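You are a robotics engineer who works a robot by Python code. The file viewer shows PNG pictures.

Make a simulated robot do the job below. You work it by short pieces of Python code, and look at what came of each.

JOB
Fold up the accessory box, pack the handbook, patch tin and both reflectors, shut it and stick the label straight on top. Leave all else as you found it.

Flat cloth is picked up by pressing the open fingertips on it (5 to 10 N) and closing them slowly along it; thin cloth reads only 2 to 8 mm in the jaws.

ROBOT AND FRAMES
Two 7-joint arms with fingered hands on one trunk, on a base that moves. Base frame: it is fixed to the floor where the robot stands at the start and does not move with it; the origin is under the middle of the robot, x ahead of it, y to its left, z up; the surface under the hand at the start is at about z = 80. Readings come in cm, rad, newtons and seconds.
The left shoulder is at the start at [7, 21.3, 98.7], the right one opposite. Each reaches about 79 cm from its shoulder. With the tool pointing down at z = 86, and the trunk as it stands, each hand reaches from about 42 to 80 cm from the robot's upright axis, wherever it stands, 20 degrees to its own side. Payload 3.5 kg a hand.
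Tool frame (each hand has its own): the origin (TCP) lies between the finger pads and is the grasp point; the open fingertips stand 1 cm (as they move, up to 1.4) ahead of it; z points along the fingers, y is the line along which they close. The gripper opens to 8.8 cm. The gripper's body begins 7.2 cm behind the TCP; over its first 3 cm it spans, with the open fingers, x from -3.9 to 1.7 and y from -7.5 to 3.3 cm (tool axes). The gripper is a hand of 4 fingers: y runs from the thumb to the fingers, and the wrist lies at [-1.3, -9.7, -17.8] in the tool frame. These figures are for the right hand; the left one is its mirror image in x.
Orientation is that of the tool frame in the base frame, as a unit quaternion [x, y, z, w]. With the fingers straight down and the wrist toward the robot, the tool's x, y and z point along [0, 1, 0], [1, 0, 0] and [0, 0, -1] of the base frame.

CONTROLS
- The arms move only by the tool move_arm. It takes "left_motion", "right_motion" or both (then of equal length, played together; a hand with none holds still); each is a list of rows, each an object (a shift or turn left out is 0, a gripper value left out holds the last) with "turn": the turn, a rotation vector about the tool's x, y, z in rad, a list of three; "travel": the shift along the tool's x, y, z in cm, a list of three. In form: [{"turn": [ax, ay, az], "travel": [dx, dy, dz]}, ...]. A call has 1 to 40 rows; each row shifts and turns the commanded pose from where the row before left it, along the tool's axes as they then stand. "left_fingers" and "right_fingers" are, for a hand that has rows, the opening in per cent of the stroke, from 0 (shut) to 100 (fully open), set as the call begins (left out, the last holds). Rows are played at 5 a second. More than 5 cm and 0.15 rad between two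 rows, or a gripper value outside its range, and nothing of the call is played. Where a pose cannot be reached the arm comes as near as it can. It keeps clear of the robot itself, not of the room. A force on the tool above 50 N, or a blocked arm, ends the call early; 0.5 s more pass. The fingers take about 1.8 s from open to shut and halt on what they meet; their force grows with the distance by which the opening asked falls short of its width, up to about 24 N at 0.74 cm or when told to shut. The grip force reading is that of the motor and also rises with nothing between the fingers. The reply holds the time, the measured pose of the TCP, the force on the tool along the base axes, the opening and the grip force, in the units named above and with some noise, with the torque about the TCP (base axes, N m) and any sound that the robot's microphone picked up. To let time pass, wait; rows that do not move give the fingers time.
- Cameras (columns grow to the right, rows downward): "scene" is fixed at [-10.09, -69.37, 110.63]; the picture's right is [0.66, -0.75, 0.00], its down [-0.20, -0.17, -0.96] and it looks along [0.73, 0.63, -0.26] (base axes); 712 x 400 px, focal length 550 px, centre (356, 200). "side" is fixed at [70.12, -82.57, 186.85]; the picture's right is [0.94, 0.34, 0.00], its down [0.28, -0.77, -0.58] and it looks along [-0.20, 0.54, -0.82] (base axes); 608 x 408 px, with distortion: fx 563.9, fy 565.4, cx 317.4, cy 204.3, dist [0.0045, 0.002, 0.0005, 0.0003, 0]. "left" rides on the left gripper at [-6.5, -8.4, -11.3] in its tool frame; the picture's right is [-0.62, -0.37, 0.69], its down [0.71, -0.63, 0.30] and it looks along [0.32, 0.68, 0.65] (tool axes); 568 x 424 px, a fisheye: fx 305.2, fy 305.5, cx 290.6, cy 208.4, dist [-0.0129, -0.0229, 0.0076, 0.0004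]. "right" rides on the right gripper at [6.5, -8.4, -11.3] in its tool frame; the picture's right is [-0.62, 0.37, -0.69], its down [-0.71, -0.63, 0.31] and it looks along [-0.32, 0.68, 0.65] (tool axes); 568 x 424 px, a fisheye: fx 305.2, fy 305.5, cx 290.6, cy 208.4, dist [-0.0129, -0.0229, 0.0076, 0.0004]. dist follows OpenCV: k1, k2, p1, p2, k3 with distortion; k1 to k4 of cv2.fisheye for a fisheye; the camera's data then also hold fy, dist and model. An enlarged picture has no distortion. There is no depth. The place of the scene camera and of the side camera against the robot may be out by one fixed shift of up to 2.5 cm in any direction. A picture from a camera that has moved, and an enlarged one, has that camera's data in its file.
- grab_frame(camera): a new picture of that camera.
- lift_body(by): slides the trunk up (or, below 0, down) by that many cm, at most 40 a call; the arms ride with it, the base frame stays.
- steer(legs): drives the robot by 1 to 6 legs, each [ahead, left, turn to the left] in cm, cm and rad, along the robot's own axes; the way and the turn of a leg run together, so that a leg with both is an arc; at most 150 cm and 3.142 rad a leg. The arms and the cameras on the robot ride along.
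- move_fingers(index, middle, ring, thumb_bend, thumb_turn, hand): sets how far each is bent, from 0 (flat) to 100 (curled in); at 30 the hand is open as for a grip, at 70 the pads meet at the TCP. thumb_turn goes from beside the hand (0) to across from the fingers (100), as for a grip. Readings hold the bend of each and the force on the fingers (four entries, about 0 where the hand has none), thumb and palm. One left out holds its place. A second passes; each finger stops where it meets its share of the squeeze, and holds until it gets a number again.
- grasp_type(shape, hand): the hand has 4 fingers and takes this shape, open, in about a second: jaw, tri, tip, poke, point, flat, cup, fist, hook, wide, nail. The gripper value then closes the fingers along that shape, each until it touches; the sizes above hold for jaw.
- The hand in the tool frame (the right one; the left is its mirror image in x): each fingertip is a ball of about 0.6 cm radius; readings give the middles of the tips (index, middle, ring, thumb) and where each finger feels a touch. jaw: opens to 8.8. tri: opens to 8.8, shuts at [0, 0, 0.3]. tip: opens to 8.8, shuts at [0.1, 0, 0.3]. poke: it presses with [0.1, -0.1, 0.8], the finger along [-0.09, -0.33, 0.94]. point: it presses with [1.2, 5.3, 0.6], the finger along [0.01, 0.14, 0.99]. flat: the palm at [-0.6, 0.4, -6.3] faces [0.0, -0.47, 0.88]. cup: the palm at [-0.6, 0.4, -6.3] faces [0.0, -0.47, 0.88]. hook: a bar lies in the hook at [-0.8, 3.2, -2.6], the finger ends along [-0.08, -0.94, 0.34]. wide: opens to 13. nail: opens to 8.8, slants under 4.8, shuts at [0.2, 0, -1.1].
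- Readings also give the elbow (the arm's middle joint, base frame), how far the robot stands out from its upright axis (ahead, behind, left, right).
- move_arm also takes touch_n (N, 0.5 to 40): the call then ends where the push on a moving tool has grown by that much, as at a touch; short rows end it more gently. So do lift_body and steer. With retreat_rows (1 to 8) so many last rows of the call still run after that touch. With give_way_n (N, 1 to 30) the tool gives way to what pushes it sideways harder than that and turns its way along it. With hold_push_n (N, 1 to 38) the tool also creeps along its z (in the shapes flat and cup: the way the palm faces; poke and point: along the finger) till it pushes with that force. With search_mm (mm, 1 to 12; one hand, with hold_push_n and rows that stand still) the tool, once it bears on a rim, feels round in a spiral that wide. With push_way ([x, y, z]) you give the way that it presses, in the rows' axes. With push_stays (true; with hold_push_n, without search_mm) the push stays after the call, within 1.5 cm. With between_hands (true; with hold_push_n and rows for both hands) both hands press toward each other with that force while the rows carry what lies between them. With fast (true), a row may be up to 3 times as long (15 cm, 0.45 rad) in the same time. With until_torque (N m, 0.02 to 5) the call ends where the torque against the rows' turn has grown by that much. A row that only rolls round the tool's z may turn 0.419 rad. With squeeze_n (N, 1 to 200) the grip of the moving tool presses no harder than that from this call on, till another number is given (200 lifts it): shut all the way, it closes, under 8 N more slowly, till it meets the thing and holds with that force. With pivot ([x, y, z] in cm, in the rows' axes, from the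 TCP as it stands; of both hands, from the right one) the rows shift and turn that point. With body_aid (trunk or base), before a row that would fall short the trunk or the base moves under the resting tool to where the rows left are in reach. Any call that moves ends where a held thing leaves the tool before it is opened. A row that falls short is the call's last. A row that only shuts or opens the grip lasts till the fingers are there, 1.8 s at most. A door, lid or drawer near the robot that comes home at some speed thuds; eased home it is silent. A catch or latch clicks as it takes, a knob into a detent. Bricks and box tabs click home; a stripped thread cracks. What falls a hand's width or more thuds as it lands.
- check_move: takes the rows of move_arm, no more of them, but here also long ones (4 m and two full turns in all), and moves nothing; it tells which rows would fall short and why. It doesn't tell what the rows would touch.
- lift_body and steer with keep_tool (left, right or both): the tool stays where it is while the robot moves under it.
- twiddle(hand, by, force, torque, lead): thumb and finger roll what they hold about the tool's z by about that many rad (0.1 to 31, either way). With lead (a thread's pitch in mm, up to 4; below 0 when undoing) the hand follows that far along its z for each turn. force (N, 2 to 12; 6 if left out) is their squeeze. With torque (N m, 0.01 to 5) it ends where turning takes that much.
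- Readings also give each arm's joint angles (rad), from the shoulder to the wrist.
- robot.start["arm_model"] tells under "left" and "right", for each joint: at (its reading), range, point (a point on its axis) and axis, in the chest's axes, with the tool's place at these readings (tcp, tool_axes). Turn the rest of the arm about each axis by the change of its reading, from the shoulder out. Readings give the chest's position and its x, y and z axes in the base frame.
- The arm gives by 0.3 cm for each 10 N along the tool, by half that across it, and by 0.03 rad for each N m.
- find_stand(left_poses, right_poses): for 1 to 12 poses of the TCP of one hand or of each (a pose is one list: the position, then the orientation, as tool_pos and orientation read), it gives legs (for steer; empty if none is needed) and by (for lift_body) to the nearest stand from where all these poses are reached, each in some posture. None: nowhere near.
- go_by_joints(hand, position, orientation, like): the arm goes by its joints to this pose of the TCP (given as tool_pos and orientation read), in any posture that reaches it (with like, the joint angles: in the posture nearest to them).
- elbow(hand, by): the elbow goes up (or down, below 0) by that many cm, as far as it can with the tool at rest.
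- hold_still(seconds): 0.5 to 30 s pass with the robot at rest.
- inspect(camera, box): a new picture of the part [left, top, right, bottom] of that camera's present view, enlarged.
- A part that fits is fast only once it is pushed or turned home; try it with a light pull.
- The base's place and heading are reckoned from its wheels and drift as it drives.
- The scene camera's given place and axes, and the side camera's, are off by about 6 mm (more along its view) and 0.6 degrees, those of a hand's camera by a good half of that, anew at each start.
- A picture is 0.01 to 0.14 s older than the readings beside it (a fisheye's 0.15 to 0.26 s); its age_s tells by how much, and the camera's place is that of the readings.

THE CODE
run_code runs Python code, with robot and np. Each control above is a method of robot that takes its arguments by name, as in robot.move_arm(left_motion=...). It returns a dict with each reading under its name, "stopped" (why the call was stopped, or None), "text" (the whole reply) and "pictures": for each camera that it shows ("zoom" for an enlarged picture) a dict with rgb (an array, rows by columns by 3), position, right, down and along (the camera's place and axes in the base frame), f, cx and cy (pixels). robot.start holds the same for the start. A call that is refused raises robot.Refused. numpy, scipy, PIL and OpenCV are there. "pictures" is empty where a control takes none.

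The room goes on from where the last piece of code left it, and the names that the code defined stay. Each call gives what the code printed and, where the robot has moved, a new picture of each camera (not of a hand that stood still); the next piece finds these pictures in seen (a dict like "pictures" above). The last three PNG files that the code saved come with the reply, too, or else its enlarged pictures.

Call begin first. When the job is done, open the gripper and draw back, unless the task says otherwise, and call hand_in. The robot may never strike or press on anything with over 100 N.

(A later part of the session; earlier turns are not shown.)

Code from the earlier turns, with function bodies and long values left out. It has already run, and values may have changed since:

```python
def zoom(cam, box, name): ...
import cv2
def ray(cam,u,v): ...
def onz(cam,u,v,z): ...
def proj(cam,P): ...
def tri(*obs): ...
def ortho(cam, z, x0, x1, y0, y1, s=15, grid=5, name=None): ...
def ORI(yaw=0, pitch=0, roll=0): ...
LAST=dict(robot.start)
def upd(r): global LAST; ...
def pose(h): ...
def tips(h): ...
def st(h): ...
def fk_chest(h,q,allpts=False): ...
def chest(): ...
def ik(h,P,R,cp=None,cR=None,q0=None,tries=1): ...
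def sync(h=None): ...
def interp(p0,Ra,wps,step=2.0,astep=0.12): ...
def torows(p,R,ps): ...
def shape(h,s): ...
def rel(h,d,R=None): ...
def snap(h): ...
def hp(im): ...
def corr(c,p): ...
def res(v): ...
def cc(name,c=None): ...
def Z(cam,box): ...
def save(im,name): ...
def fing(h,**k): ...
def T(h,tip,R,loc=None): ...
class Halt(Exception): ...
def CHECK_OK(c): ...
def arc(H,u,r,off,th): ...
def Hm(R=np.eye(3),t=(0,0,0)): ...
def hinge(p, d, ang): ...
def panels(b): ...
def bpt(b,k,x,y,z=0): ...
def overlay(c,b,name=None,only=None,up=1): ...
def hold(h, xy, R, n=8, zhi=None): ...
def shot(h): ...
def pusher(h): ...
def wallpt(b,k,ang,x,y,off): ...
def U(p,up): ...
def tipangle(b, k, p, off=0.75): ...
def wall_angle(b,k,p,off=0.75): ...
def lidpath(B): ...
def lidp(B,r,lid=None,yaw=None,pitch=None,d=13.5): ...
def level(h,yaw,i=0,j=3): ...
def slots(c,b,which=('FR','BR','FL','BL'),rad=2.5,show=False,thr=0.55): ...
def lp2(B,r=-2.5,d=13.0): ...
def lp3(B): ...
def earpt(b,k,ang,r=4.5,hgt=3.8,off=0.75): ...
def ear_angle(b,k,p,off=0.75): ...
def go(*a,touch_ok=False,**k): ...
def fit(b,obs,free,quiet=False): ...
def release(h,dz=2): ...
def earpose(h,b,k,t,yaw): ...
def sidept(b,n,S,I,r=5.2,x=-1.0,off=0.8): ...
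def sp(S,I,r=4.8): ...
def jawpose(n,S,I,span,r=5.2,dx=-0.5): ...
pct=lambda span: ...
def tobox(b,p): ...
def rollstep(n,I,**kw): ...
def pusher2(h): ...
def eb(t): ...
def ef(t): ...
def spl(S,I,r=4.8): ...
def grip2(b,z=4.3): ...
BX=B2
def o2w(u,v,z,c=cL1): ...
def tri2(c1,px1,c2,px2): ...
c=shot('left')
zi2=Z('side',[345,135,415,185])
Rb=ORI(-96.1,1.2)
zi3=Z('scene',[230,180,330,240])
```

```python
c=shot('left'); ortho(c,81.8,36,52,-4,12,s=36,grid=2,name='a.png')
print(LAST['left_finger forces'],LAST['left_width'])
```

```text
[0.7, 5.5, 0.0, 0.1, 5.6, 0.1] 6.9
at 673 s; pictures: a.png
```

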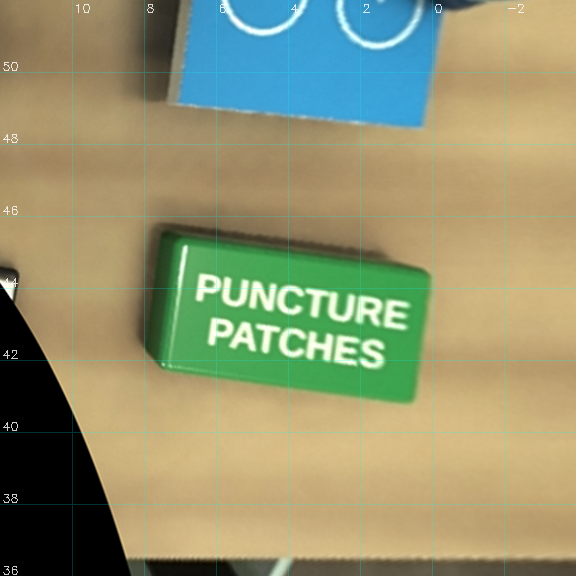

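```python
go(left=[((52.9,3.7,83.9),Rb)],step=0.3,quiet=True)
Rt=ORI(-8,1.2)
go(left=[((43.0,3.6,83.9),ORI(-80,1.2)),((43.02,2.78,83.7),Rt)],step=0.8,astep=0.06)
print(tips('left'))
go(left=[((43.02,2.78,82.6),Rt)],step=0.15,touch_n=0.8,touch_ok=True,okstop=True)
zi3=Z('scene',[190,180,290,250]); save(zi3['rgb'],'c.png')
```

```text
left pos [42.97  2.7  83.47] F [ 0.7 -0.6  0.5] w 6.89 ff [0.4, 5.5, 0.0, 0.0, 5.6, 0.0]
[[46.51  1.69 83.  ]
 [46.99  3.07 83.12]
 [46.88  4.47 83.58]
 [39.52  3.19 83.13]]
left pos [43.    2.73 82.81] F [ 0.4 -0.5  0.4] w 3.47 ff [0.1, 0.6, 0.1, 0.0, 0.1, 0.0]
  TXT ['stopped in row 7 (left hand): TOUCH']
at 683 s; pictures: scene, left, side, c.png
```

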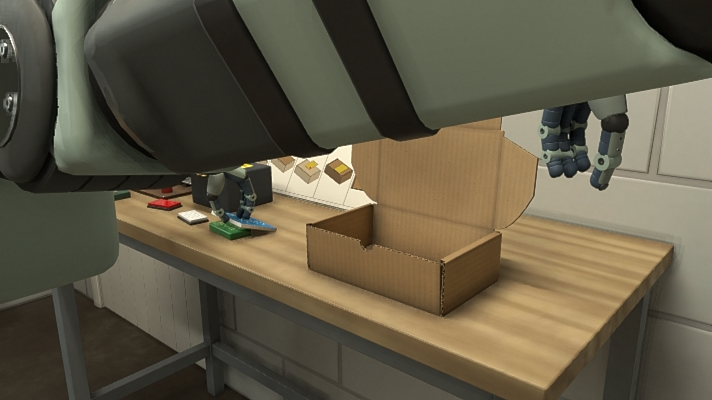

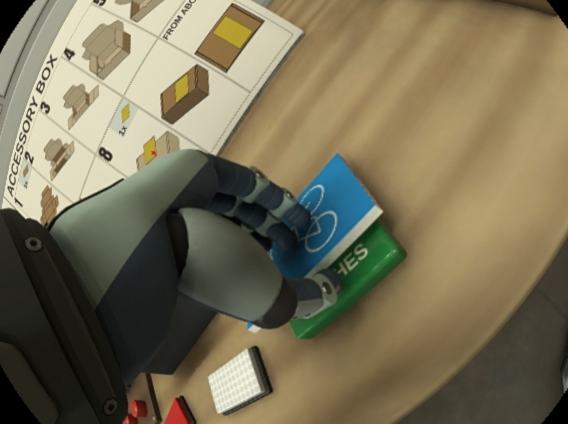

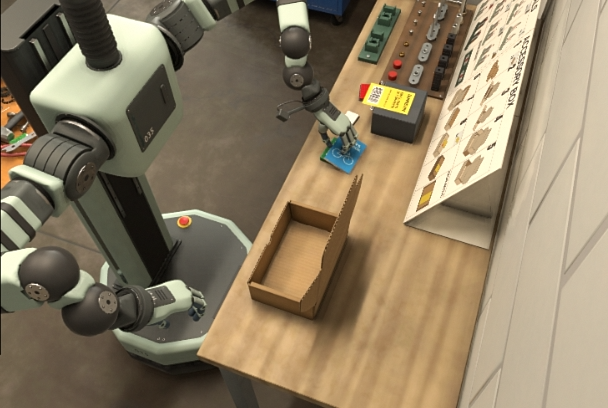

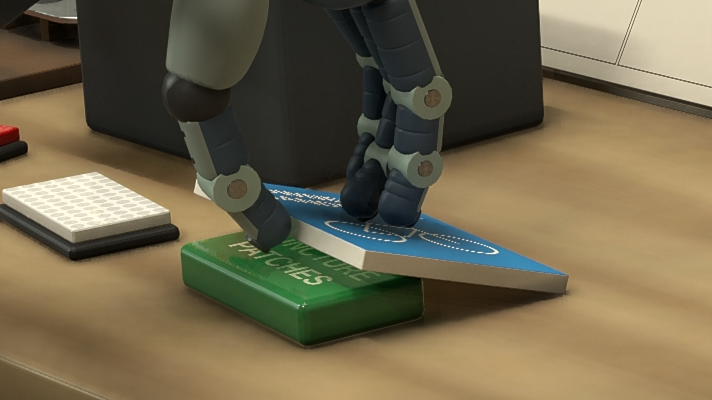

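```python
sync('left')
r=upd(robot.hold_still(seconds=0.5)); print(LAST['left_width'],LAST['left_finger forces'],tips('left'))
zi3=Z('scene',[190,180,290,250]); save(zi3['rgb'],'b.png')
```

```text
2.35 [0.1, 5.7, 0.0, 0.1, 2.6, 0.0] [[44.69  1.93 82.79]
 [44.74  3.35 82.74]
 [46.09  4.56 82.99]
 [42.08  2.68 82.91]]
at 684 s; pictures: scene, left, side, b.png
```

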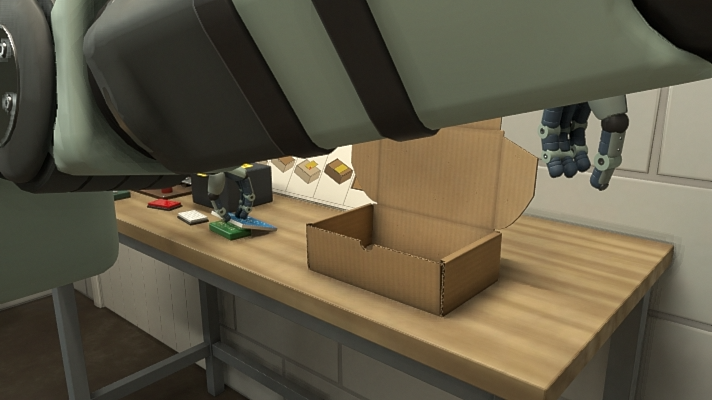

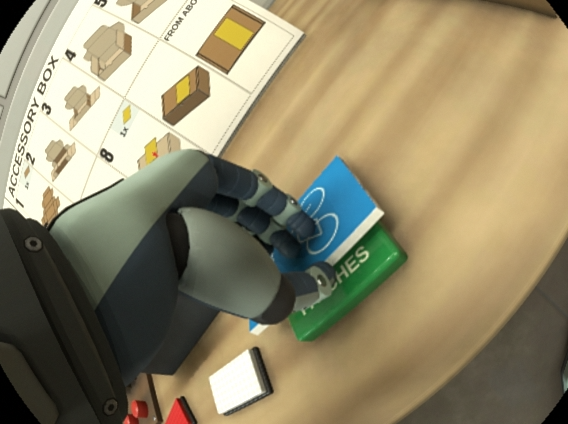

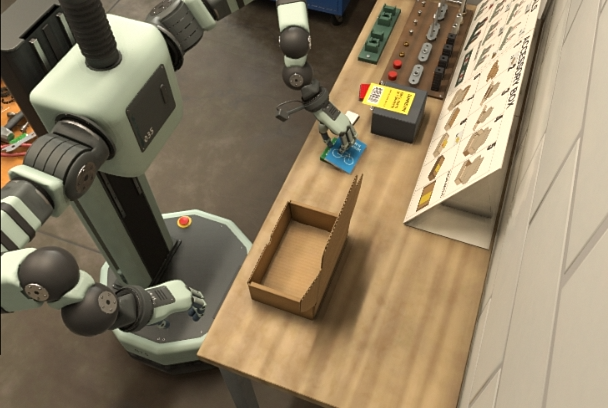

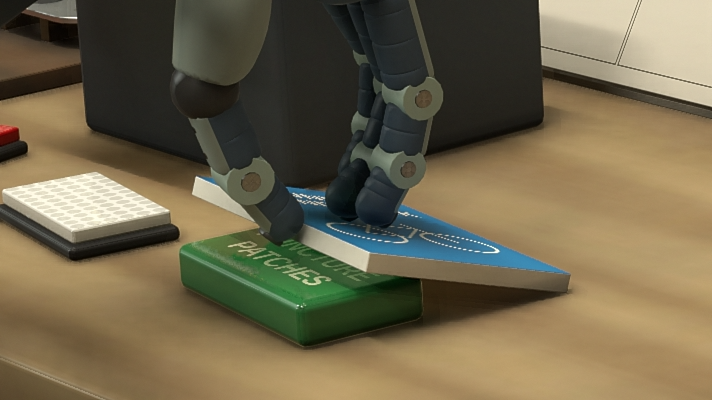

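```python
sync('left')
go(left=[rel('left',(0,0,1.2))],step=0.4,lf=35,okstop=True,pad=3)
sync('left')
go(left=[((43.0,8,90),ORI(-8,0))],step=1.5,okstop=True)
c=shot('left'); cA=c; save(cv2.resize(c['rgb'],None,fx=2,fy=2,interpolation=cv2.INTER_CUBIC),'a.png')
zi3=Z('scene',[190,180,290,250]); save(zi3['rgb'],'b.png')
zi2=Z('side',[310,125,385,185]); save(zi2['rgb'],'c.png')
```

```text
left pos [42.95  2.76 83.94] F [-0.4  0.7 -0.3] w 2.87 ff [0.1, 0.0, 0.1, 0.0, 0.0, 0.1]
left pos [42.96  7.86 90.1 ] F [-0.5  0.4  0.6] w 2.87 ff [0.0, 0.1, 0.0, 0.0, 0.0, 0.1]
at 687 s; pictures: scene, left, side, a.png, b.png, c.png
```

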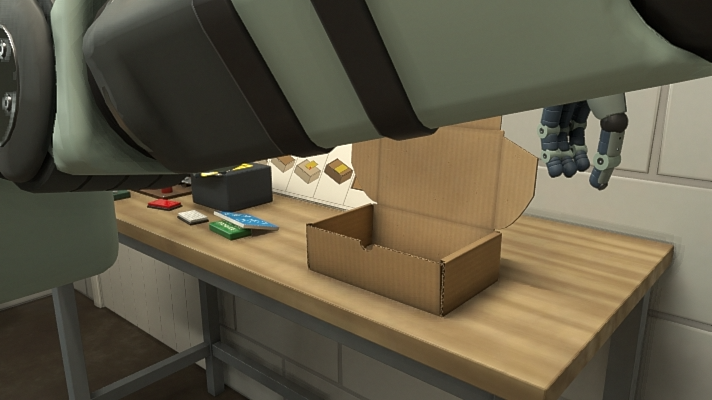

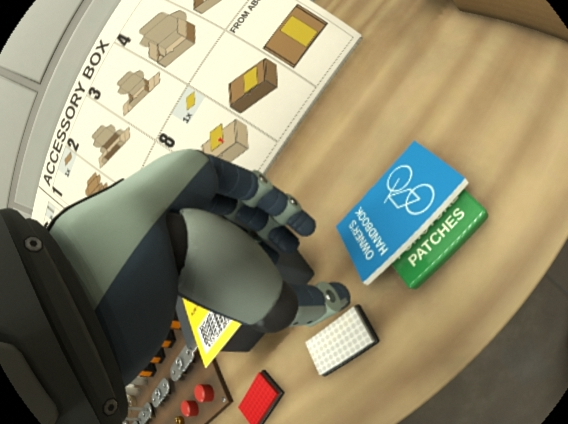

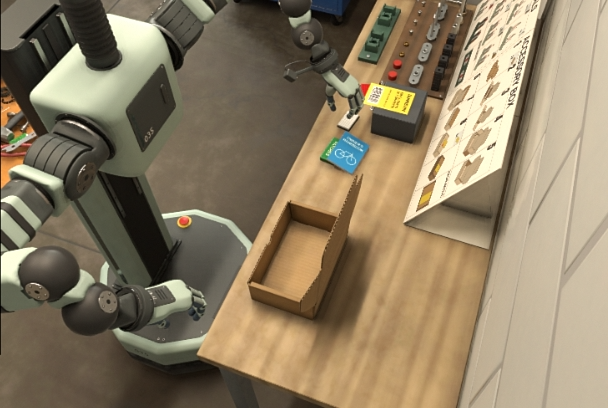

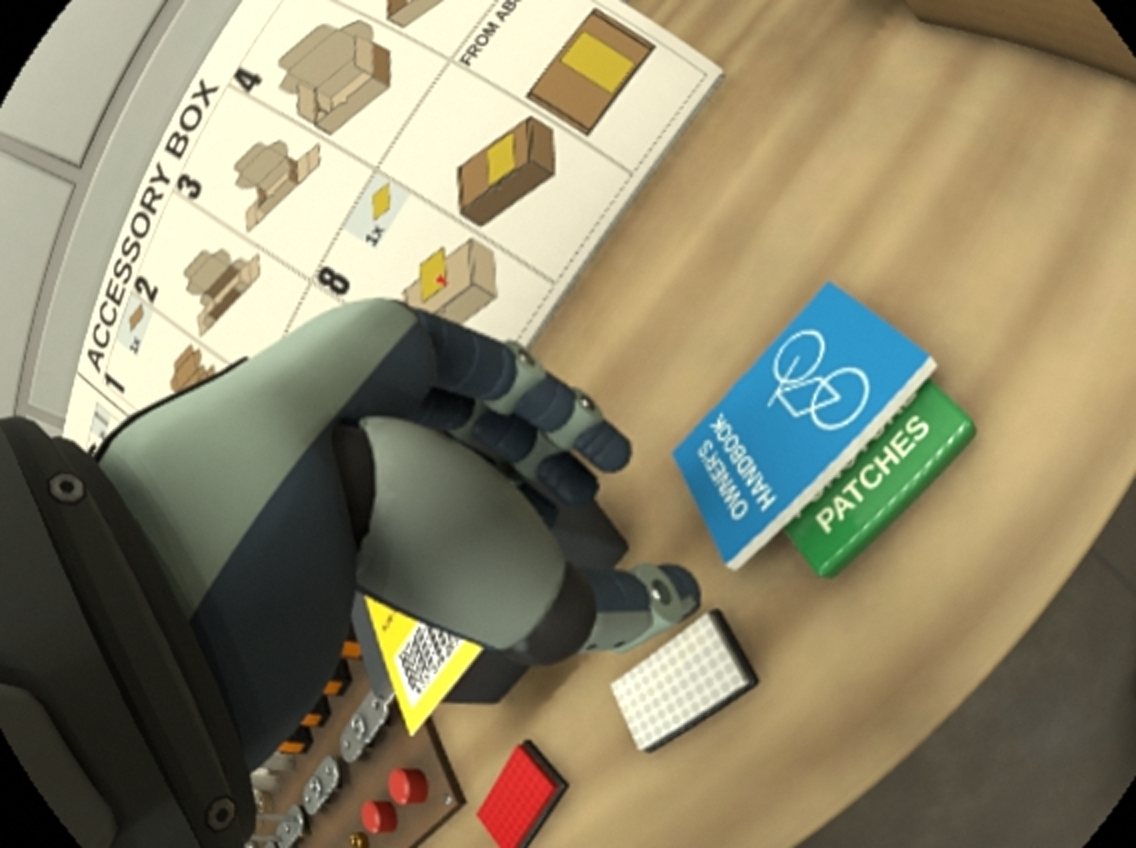

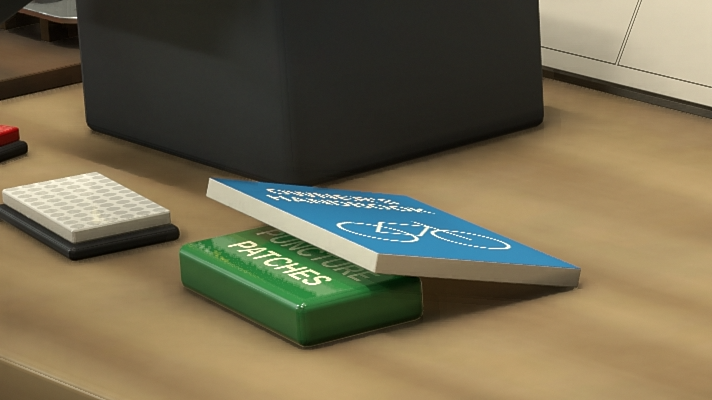

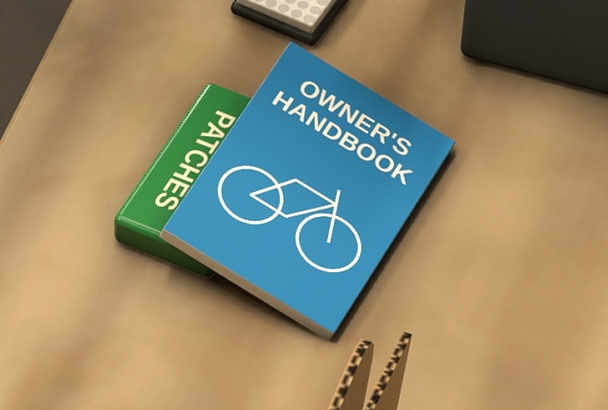

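```python
C={'nearR':[(cA,*U((929,357),2)),(zi3,378,254),(zi2,163,231)],
   'nearL':[(cA,*U((727,563),2)),(zi3,209,178),(zi2,291,41)],
   'farR':[(cA,*U((830,282),2)),(zi3,580,269),(zi2,333,332)],
   'farL':[(cA,*U((673,454),2)),(zi2,454,142)]}
CB={}
for k,o in C.items():
    CB[k],e=tri(*o); print(k,CB[k],e)
go(left=[((43.0,4,92),ORI(-98,0))],step=1.5)
shape('left','wide'); print(LAST['left_fingertips'],LAST['left_width'])
go(left=[],lf=78,pad=5,squeeze_n=8); print(LAST['left_fingertips'],LAST['left_width'])
go(left=[],lf=100,pad=5); print(LAST['left_fingertips'],LAST['left_width'])
```

```text
nearR [42.51 -0.8  82.29] [0.12, 0.1, 0.15]
nearL [43.83  9.15 82.37] [0.11, 0.06, 0.12]
farR [49.14 -1.68 80.41] [0.08, 0.08, 0.06]
farL [50.48  8.37 80.28] [0.12, 0.12]
left pos [43.07  3.94 92.05] F [-0.2 -0.1 -0.1] w 2.87 ff [0.0, 0.0, 0.1, 0.0, 0.1, 0.0]
[[-0.46, 6.93, -1.16], [0.83, 6.78, -0.81], [2.27, 6.71, -1.04], [0.17, -6.85, -1.03]] 12.64
left pos [43.08  3.96 92.02] F [-0.3  0.2  0. ] w 9.98 ff [0.0, 0.0, 0.0, 0.0, 0.0, 0.0]
[[-0.45, 5.63, -0.2], [0.85, 5.66, -0.04], [2.3, 5.62, -0.26], [-0.04, -5.7, -0.19]] 9.98
left pos [43.08  3.96 92.02] F [ 0.5  0.1 -0.2] w 12.98 ff [0.0, 0.0, 0.0, 0.0, 0.0, 0.0]
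[[-0.53, 6.98, -1.28], [0.84, 7.18, -1.1], [2.28, 7.17, -1.44], [-0.06, -7.15, -1.34]] 12.98
at 696 s; pictures: scene, left, side
```

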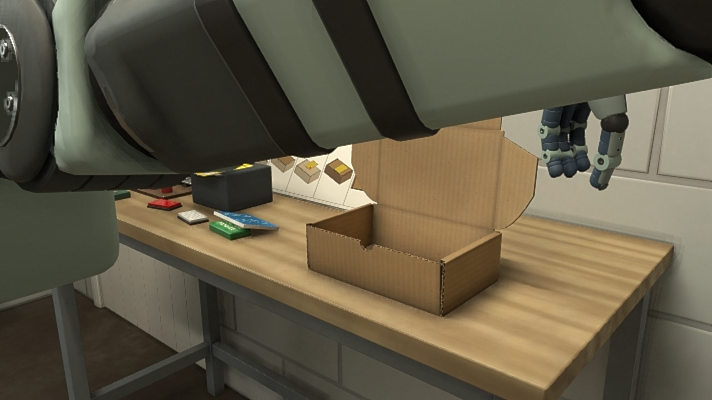

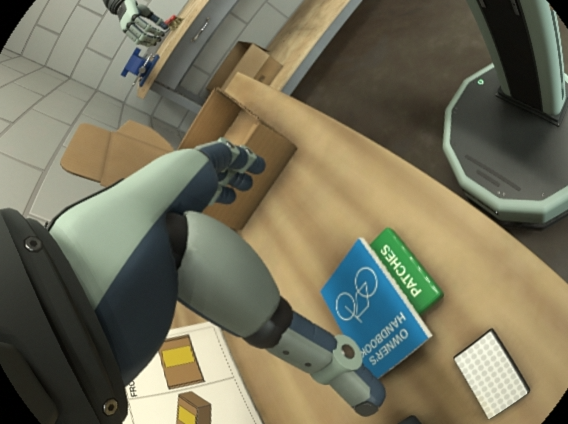

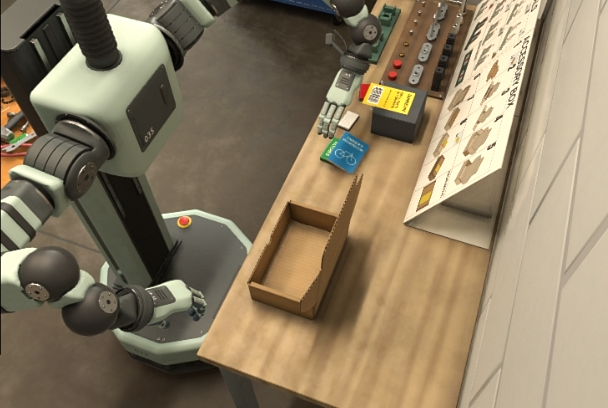

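```python
go(left=[((43.0,2,92),ORI(-60,0))],lf=78,pad=5)
print(LAST['left_bend'])
go(left=[((43.0,2,86),ORI(-45,0))])
zi3=Z('scene',[170,140,300,230]); save(zi3['rgb'],'b.png')
```

```text
left pos [42.93  2.06 91.97] F [0.3 0.6 0.2] w 9.72 ff [0.0, 0.0, 0.0, 0.0, 0.1, 0.0]
[25.0, 25.0, 25.0, 8.0, 98.0]
left pos [42.94  2.22 86.16] F [ 0.1 -0.7 -0.8] w 9.72 ff [0.1, 0.0, 0.1, 0.0, 0.0, 0.1]
at 699 s; pictures: scene, left, side, b.png
```

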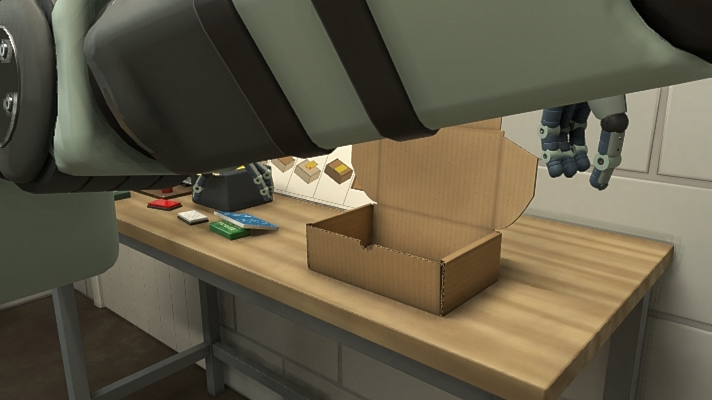

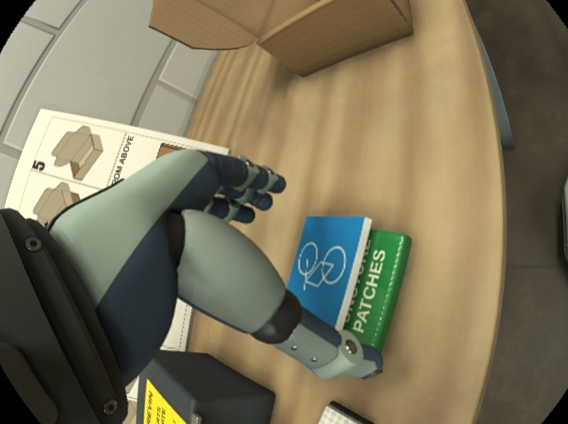

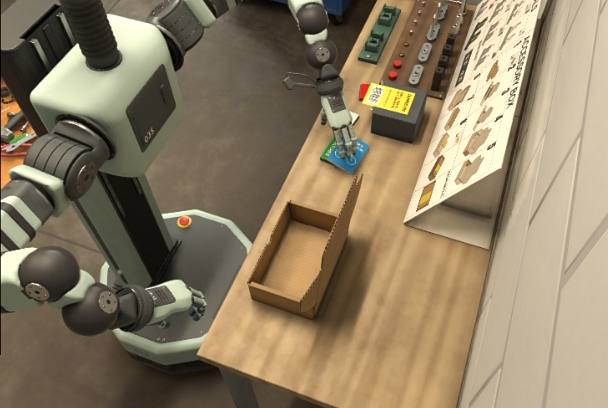

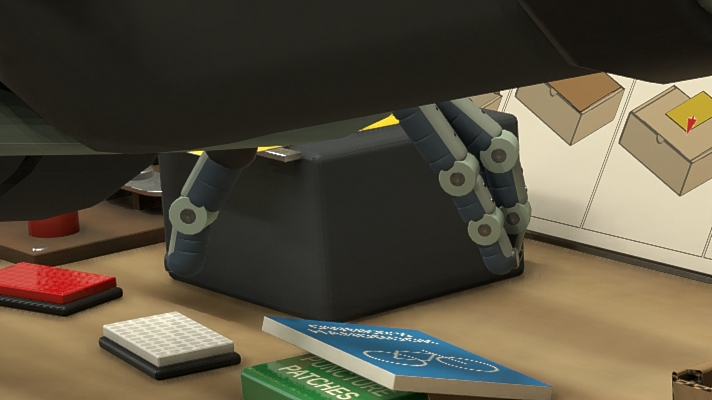

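```python
Rw=ORI(-97.7,0,-8)
P=np.array([46.4-0.9,3.76+0.12,0])
go(left=[((43.5,3.5,86),ORI(-97.7,0,-4)),((P[0],P[1],84),Rw)],lf=90,step=1.2)
go(left=[((P[0],P[1],80.8),Rw)],step=0.4,touch_n=1.5)
print(tips('left'))
go(left=[],pad=8,lf=60,squeeze_n=10)
print(tips('left'),LAST['left_finger_force'])
zi3=Z('scene',[190,170,290,245]); save(zi3['rgb'],'b.png')
go(left=[rel('left',(0.2,0,1.5))],step=0.3)
print(tips('left'),LAST['left_finger_force'])
zi3=Z('scene',[190,170,290,245]); save(zi3['rgb'],'c.png')
```

```text
left pos [45.67  3.78 83.96] F [ 1.   0.  -0.3] w 11.77 ff [0.0, 0.0, 0.0, 0.0, 0.0, 0.0]
left pos [45.72  3.85 80.62] F [0.1 0.4 0.1] w 11.77 ff [0.0, 0.0, 0.0, 0.0, 0.0, 0.0]
[[44.46 -2.53 81.4 ]
 [45.84 -2.57 81.13]
 [47.2  -2.88 81.23]
 [46.73 10.22 81.32]]
left pos [45.71  3.89 80.91] F [0.1 0.7 2.6] w 9.96 ff [6.6, 6.0, 2.0, 0.1, 11.7, 0.0]
[[44.51 -1.54 81.18]
 [45.92 -1.51 80.74]
 [47.29 -1.72 80.87]
 [46.35  9.33 80.93]] 10.3
left pos [45.78  3.84 82.31] F [-0.6  0.1  0. ] w 9.89 ff [6.9, 3.3, 1.8, 0.0, 12.2, 0.1]
[[44.58 -1.59 82.54]
 [45.99 -1.56 82.11]
 [47.36 -1.77 82.24]
 [46.42  9.28 82.37]] 10.0
at 708 s; pictures: scene, left, side, b.png, c.png
```

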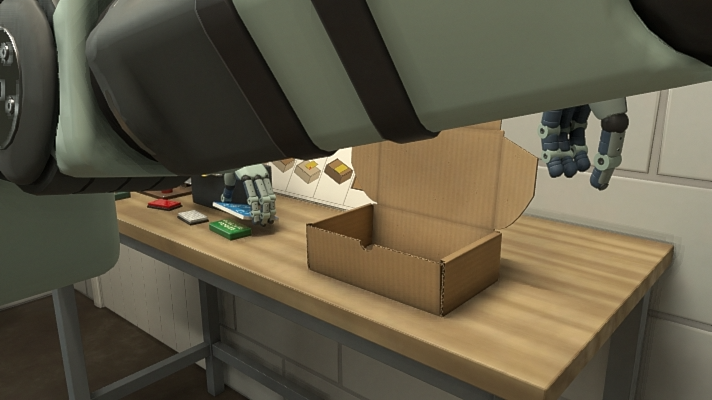

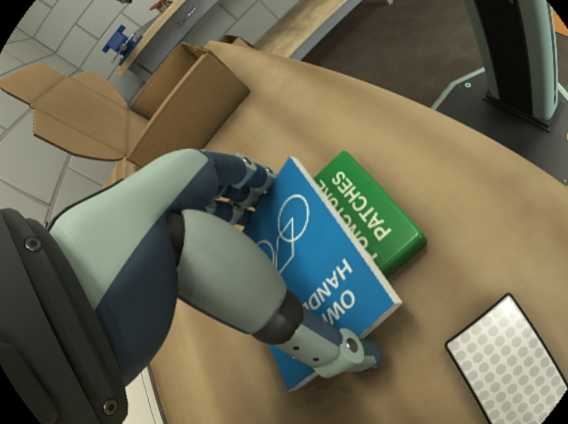

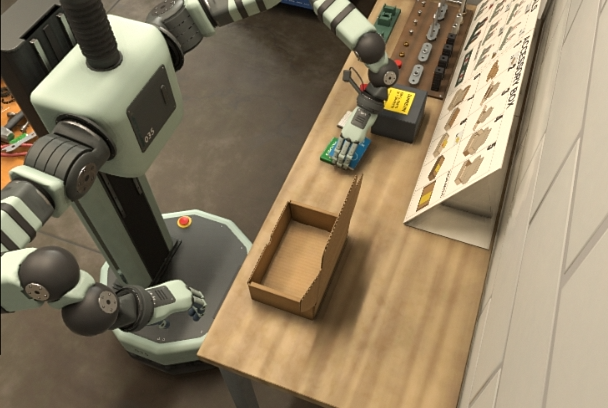

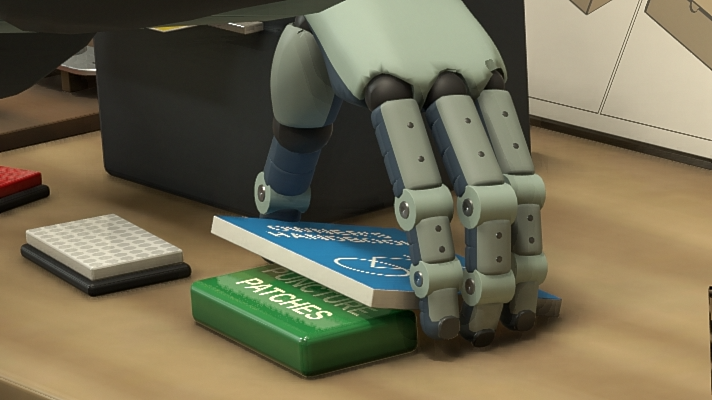

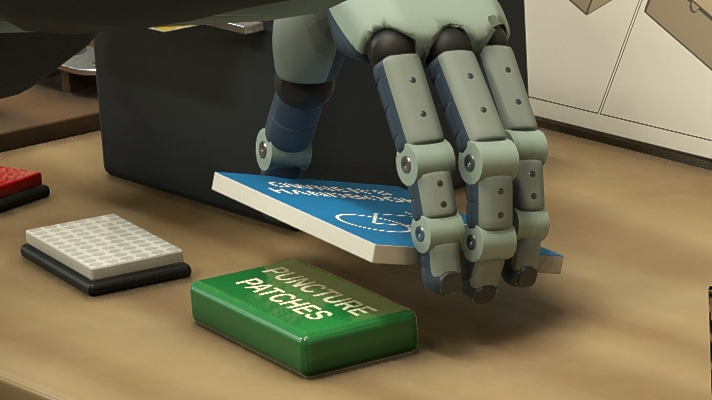

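```python
Rp=ORI(-90,0,7)
go(left=[((44.5,2.5,86),ORI(-95,0,-2)),((44.5,0,91),Rp),((45,-28,91),Rp),((46.7,-31.3,89),Rp)],step=1.5,astep=0.06)
print(LAST['left_joint angles'])
c=shot('left'); overlay(c,BX,'a.png',up=2)
zi2=Z('side',[220,150,390,330]); overlay(zi2,BX,'b.png')
```

```text
left pos [ 46.96 -31.21  88.95] F [-0.3 -0.2 -0.4] w 9.89 ff [6.1, 3.6, 2.0, 0.0, 11.8, 0.0]
[1.916, 0.044, 1.22, 1.391, 0.595, -0.353, -1.576]
at 715 s; pictures: scene, left, side, a.png, b.png
```

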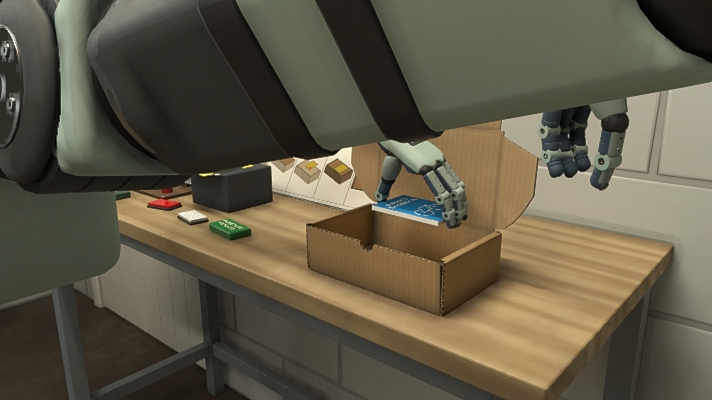

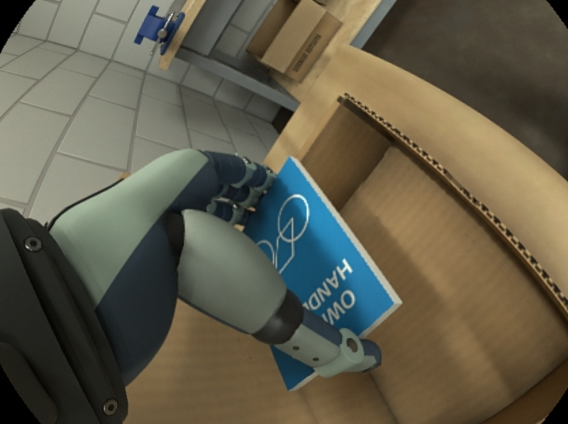

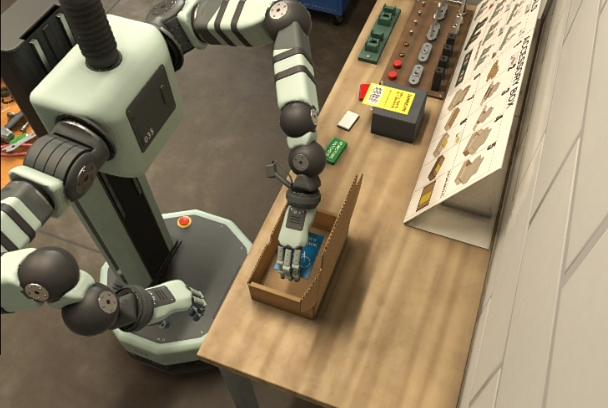

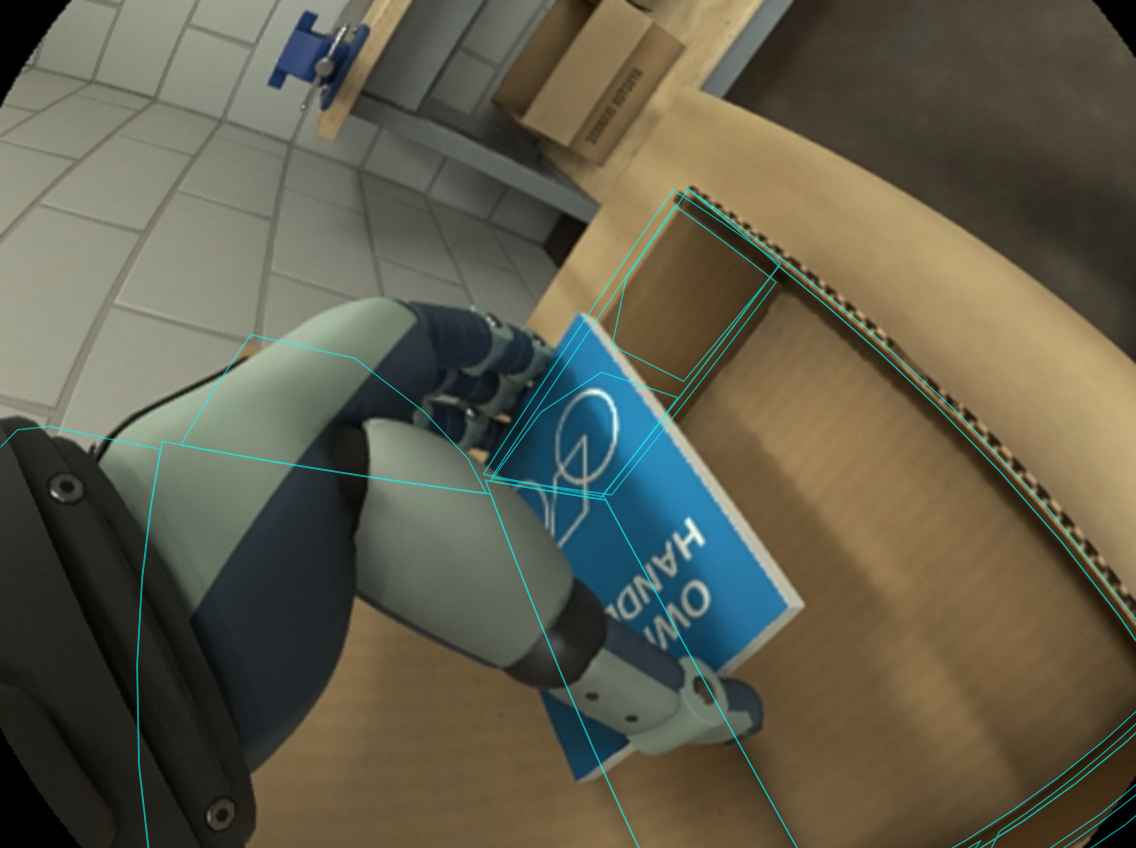

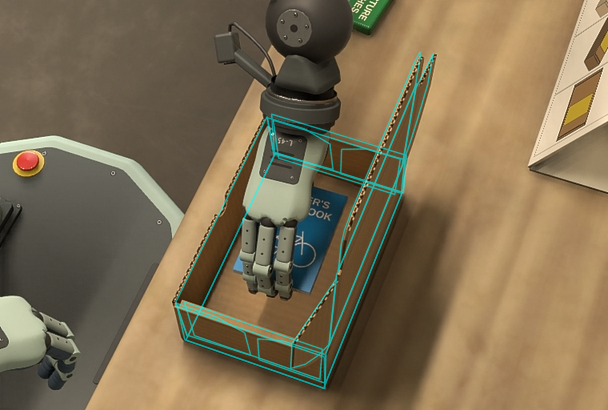

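```python
go(left=[((46.7,-31.3,82.0),Rp)],step=0.5,touch_n=1.8)
go(left=[((46.7,-31.3,80.4),Rp)],step=0.15,touch_n=1.8,touch_ok=True)
print(tips('left'))
go(left=[],lf=87,pad=5,okstop=True)
go(left=[((46.5,-31.3,91),Rp)],step=1.0,okstop=True)
c=shot('left'); ortho(c,80.9,38,56,-42,-16,s=26,grid=2,name='a.png')
```

```text
left pos [ 46.95 -31.23  81.92] F [-0.4  0.  -0.8] w 9.82 ff [5.8, 3.7, 1.7, 0.0, 11.1, 0.0]
left pos [ 46.78 -31.29  80.96] F [0.1 0.  0.1] w 9.82 ff [5.8, 4.1, 1.7, 0.1, 11.1, 0.0]
  TXT ['stopped in row 10 (left hand): TOUCH']
[[ 46.25 -36.82  81.02]
 [ 47.64 -36.48  80.94]
 [ 49.06 -36.63  81.48]
 [ 46.63 -25.75  81.04]]
left pos [ 46.79 -31.28  80.97] F [ 0.2 -0.5  0.2] w 11.21 ff [0.0, 0.0, 0.1, 0.0, 0.0, 0.0]
left pos [ 46.55 -31.26  90.88] F [-0.6 -0.2  0.3] w 11.21 ff [0.0, 0.1, 0.0, 0.1, 0.0, 0.0]
at 726 s; pictures: scene, left, side, a.png
```

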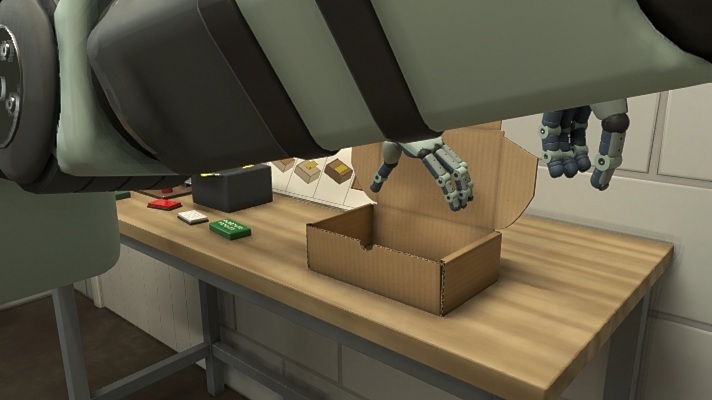

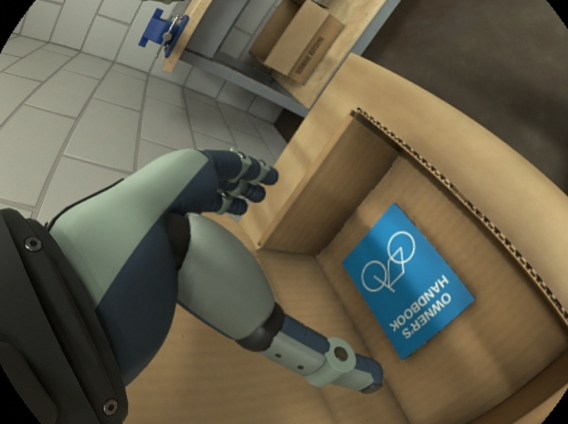

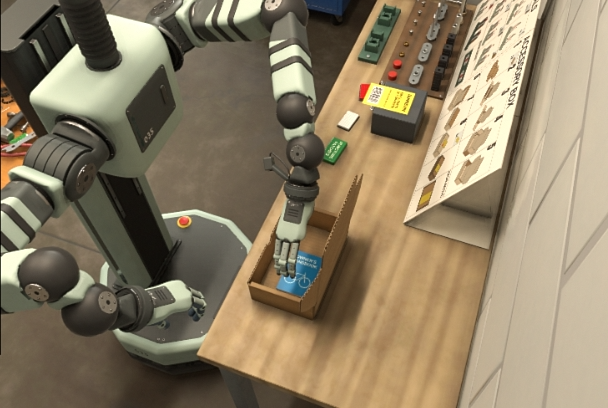

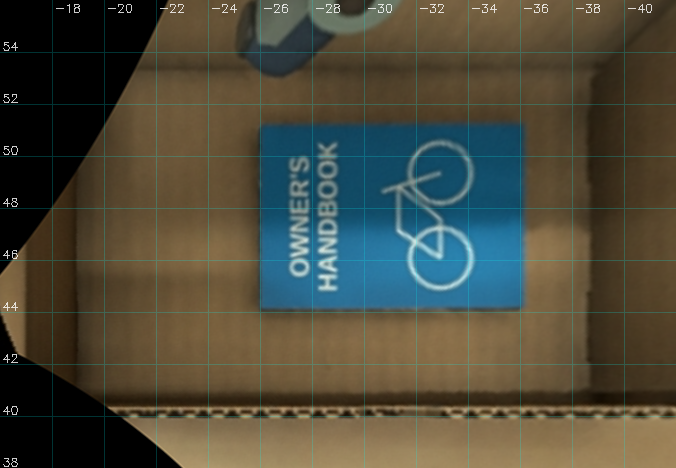

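```python
go(left=[((44,-20,93),ORI(-90,0,0)),((42.8,3.7,88),ORI(-98,0,0))],step=2.5)
shape('left','jaw'); sync('left')
go(left=[((42.8,3.7,86),ORI(-98,0,0))],lf=95,pad=2)
c=shot('left'); ortho(c,81.5,36,52,-4,20,s=30,grid=2,name='a.png')
```

```text
left pos [43.05  3.71 88.03] F [-0.1 -0.4  0.2] w 11.21 ff [0.0, 0.1, 0.1, 0.0, 0.0, 0.0]
left pos [42.59  3.85 86.1 ] F [ 0.5 -0.1  0. ] w 8.33 ff [0.1, 0.0, 0.1, 0.0, 0.0, 0.1]
at 731 s; pictures: scene, left, side, a.png
```

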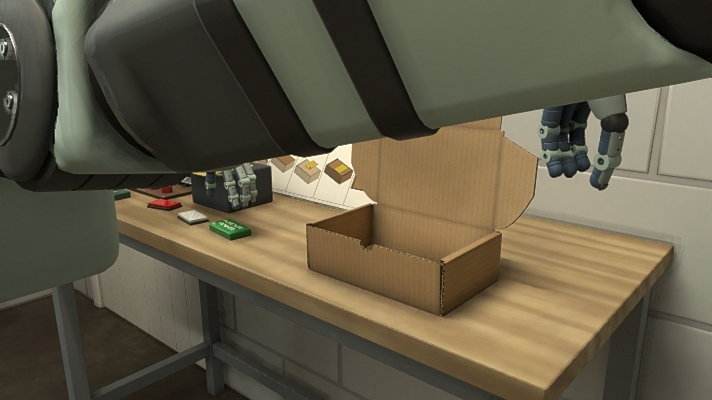

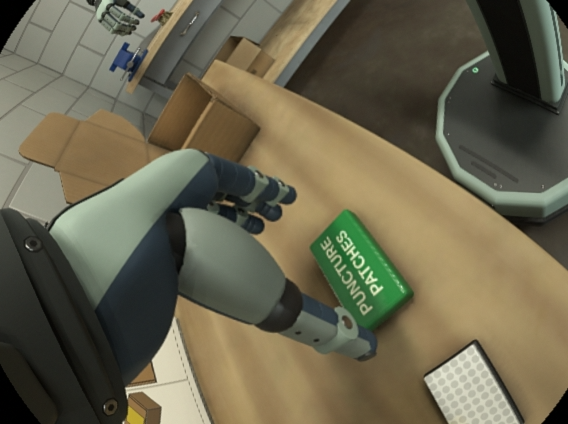

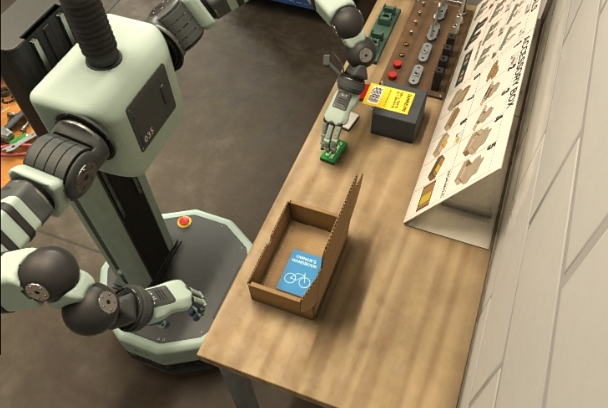

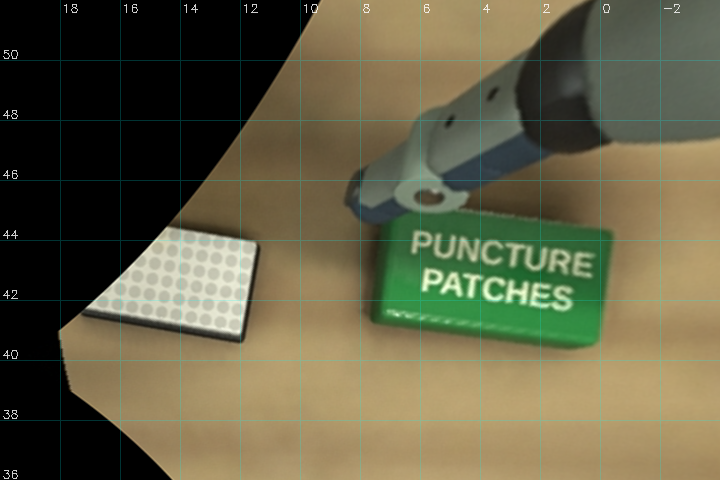

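```python
Rt=ORI(-98,1)
go(left=[((42.5,3.5,82.6),Rt)],step=1,lf=98)
go(left=[((42.5,3.5,81.15),Rt)],step=0.25,touch_n=1.8)
go(left=[],pad=6,lf=0,squeeze_n=9)
print(tips('left'))
go(left=[rel('left',(0,0,2))],step=0.5)
zi3=Z('scene',[190,170,290,245]); save(zi3['rgb'],'c.png')
Rp=ORI(0,1)
go(left=[((42.5,2,91),ORI(-90,1)),((44,-15,91),ORI(-30,1)),((47.0,-24.0,89),Rp)],step=1.5,astep=0.08)
c=shot('left'); overlay(c,BX,'a.png',up=2)
```

```text
left pos [42.27  3.74 82.54] F [ 0.7  0.  -0.2] w 8.38 ff [0.0, 0.0, 0.1, 0.0, 0.0, 0.1]
left pos [42.49  3.5  81.19] F [-0.9  0.4  0.3] w 8.56 ff [0.0, 0.1, 0.0, 0.0, 0.0, 0.0]
left pos [42.49  3.49 81.2 ] F [ 0.4 -0.5  0.7] w 7.24 ff [3.4, 2.2, 2.2, 0.1, 7.9, 0.0]
[[41.45 -0.41 80.83]
 [42.95 -0.63 80.89]
 [44.2  -0.8  81.26]
 [42.89  7.77 80.88]]
left pos [42.34  3.49 83.02] F [-0.3  1.4 -1.1] w 7.39 ff [3.4, 2.4, 2.1, 0.0, 8.0, 0.0]
left pos [ 46.91 -23.97  88.81] F [ 0.3  0.2 -0.6] w 7.25 ff [3.7, 2.4, 1.6, 0.1, 7.7, 0.1]
at 744 s; pictures: scene, left, side, c.png, a.png
```

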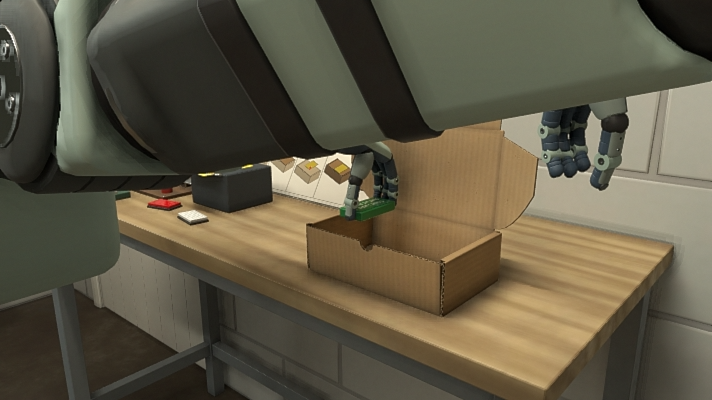

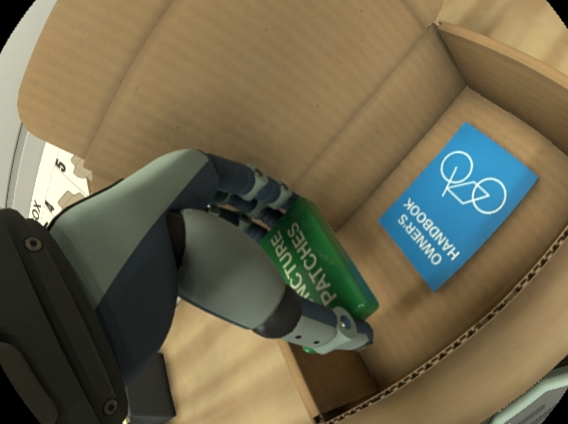

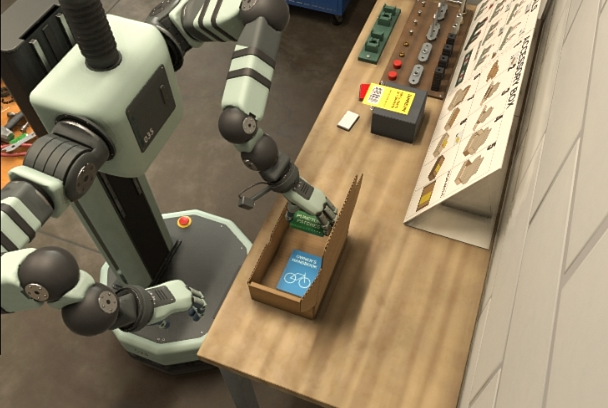

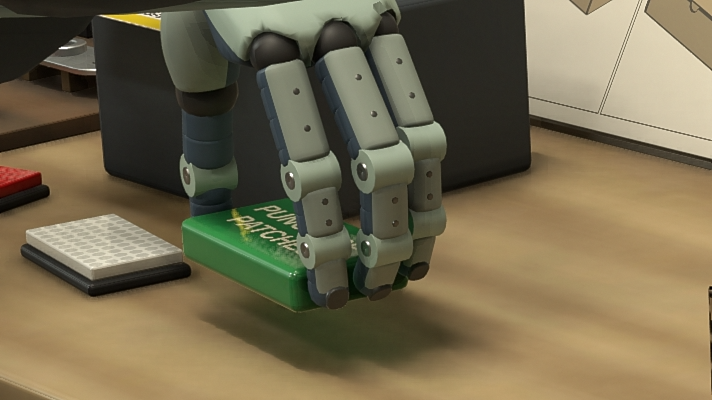

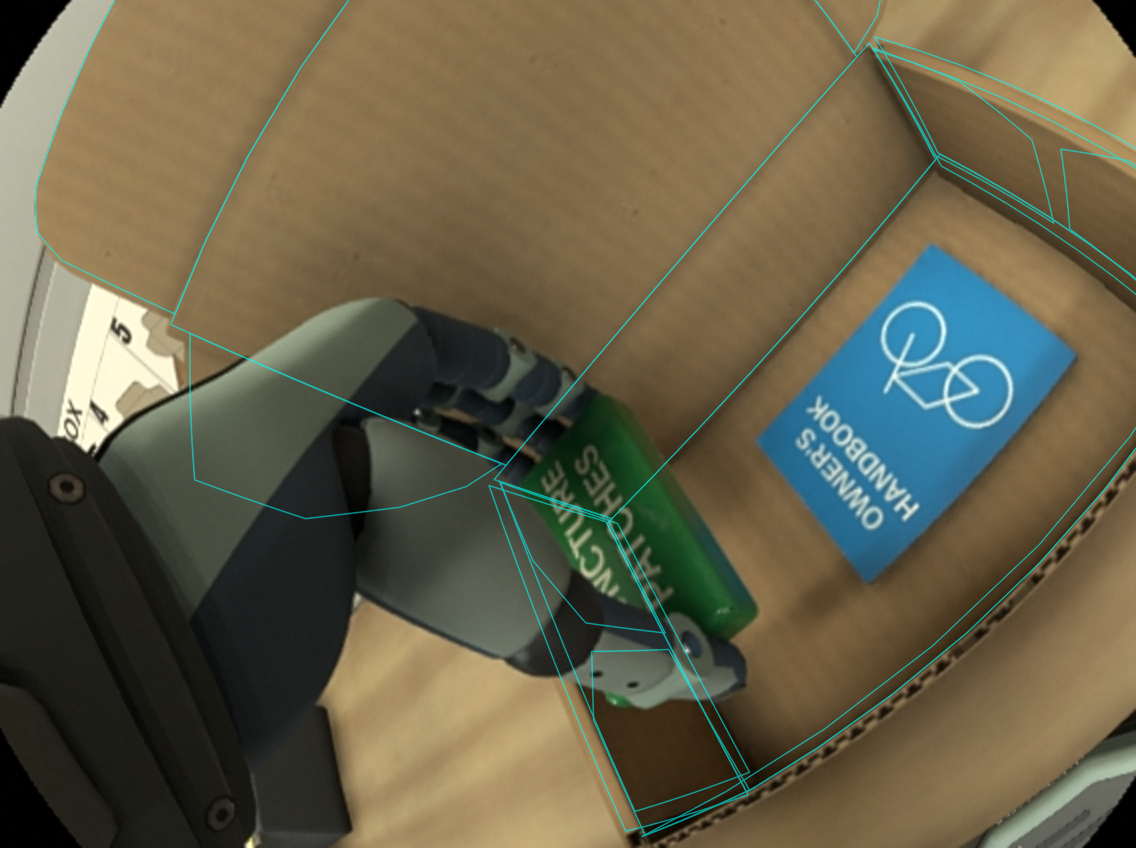

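```python
go(left=[((47.0,-23.8,82.3),Rp)],step=0.5,touch_n=2.0)
go(left=[((47.0,-23.8,81.2),Rp)],step=0.15,touch_n=1.8,touch_ok=True)
go(left=[],lf=93,pad=4,okstop=True)
go(left=[((47.0,-23.8,90),Rp)],step=1.0,okstop=True)
c=shot('left'); ortho(c,80.9,38,56,-42,-16,s=26,grid=2,name='a.png')
Rw=ORI(-100,1,14)
go(left=[((43,-15,93),ORI(-20,0)),((41.5,14.4,92),Rw)],step=2.5)
c=shot('left'); ortho(c,80.9,36,52,6,30,s=30,grid=2,name='b.png')
print(LAST['left_joint angles'])
```

```text
left pos [ 46.79 -23.75  82.1 ] F [ 0.   0.2 -0.2] w 7.27 ff [3.8, 2.3, 2.0, 0.1, 7.9, 0.0]
left pos [ 46.75 -23.74  81.49] F [0.  0.  0.9] w 7.31 ff [3.5, 2.3, 1.8, 0.1, 7.6, 0.1]
  TXT ['stopped in row 8 (left hand): TOUCH']
left pos [ 46.75 -23.75  81.49] F [1.1 0.  0.2] w 8.28 ff [0.0, 0.0, 0.0, 0.0, 0.0, 0.1]
left pos [ 46.96 -23.86  89.96] F [ 0.  -0.1  1.1] w 8.28 ff [0.1, 0.0, 0.0, 0.0, 0.0, 0.0]
left pos [41.61 14.38 91.64] F [ 0.7 -0.4  0.1] w 8.28 ff [0.1, 0.0, 0.0, 0.1, 0.0, 0.1]
[2.386, 1.206, 0.815, 1.7, 1.054, -0.84, -2.724]
at 757 s; pictures: scene, left, side, a.png, b.png
```

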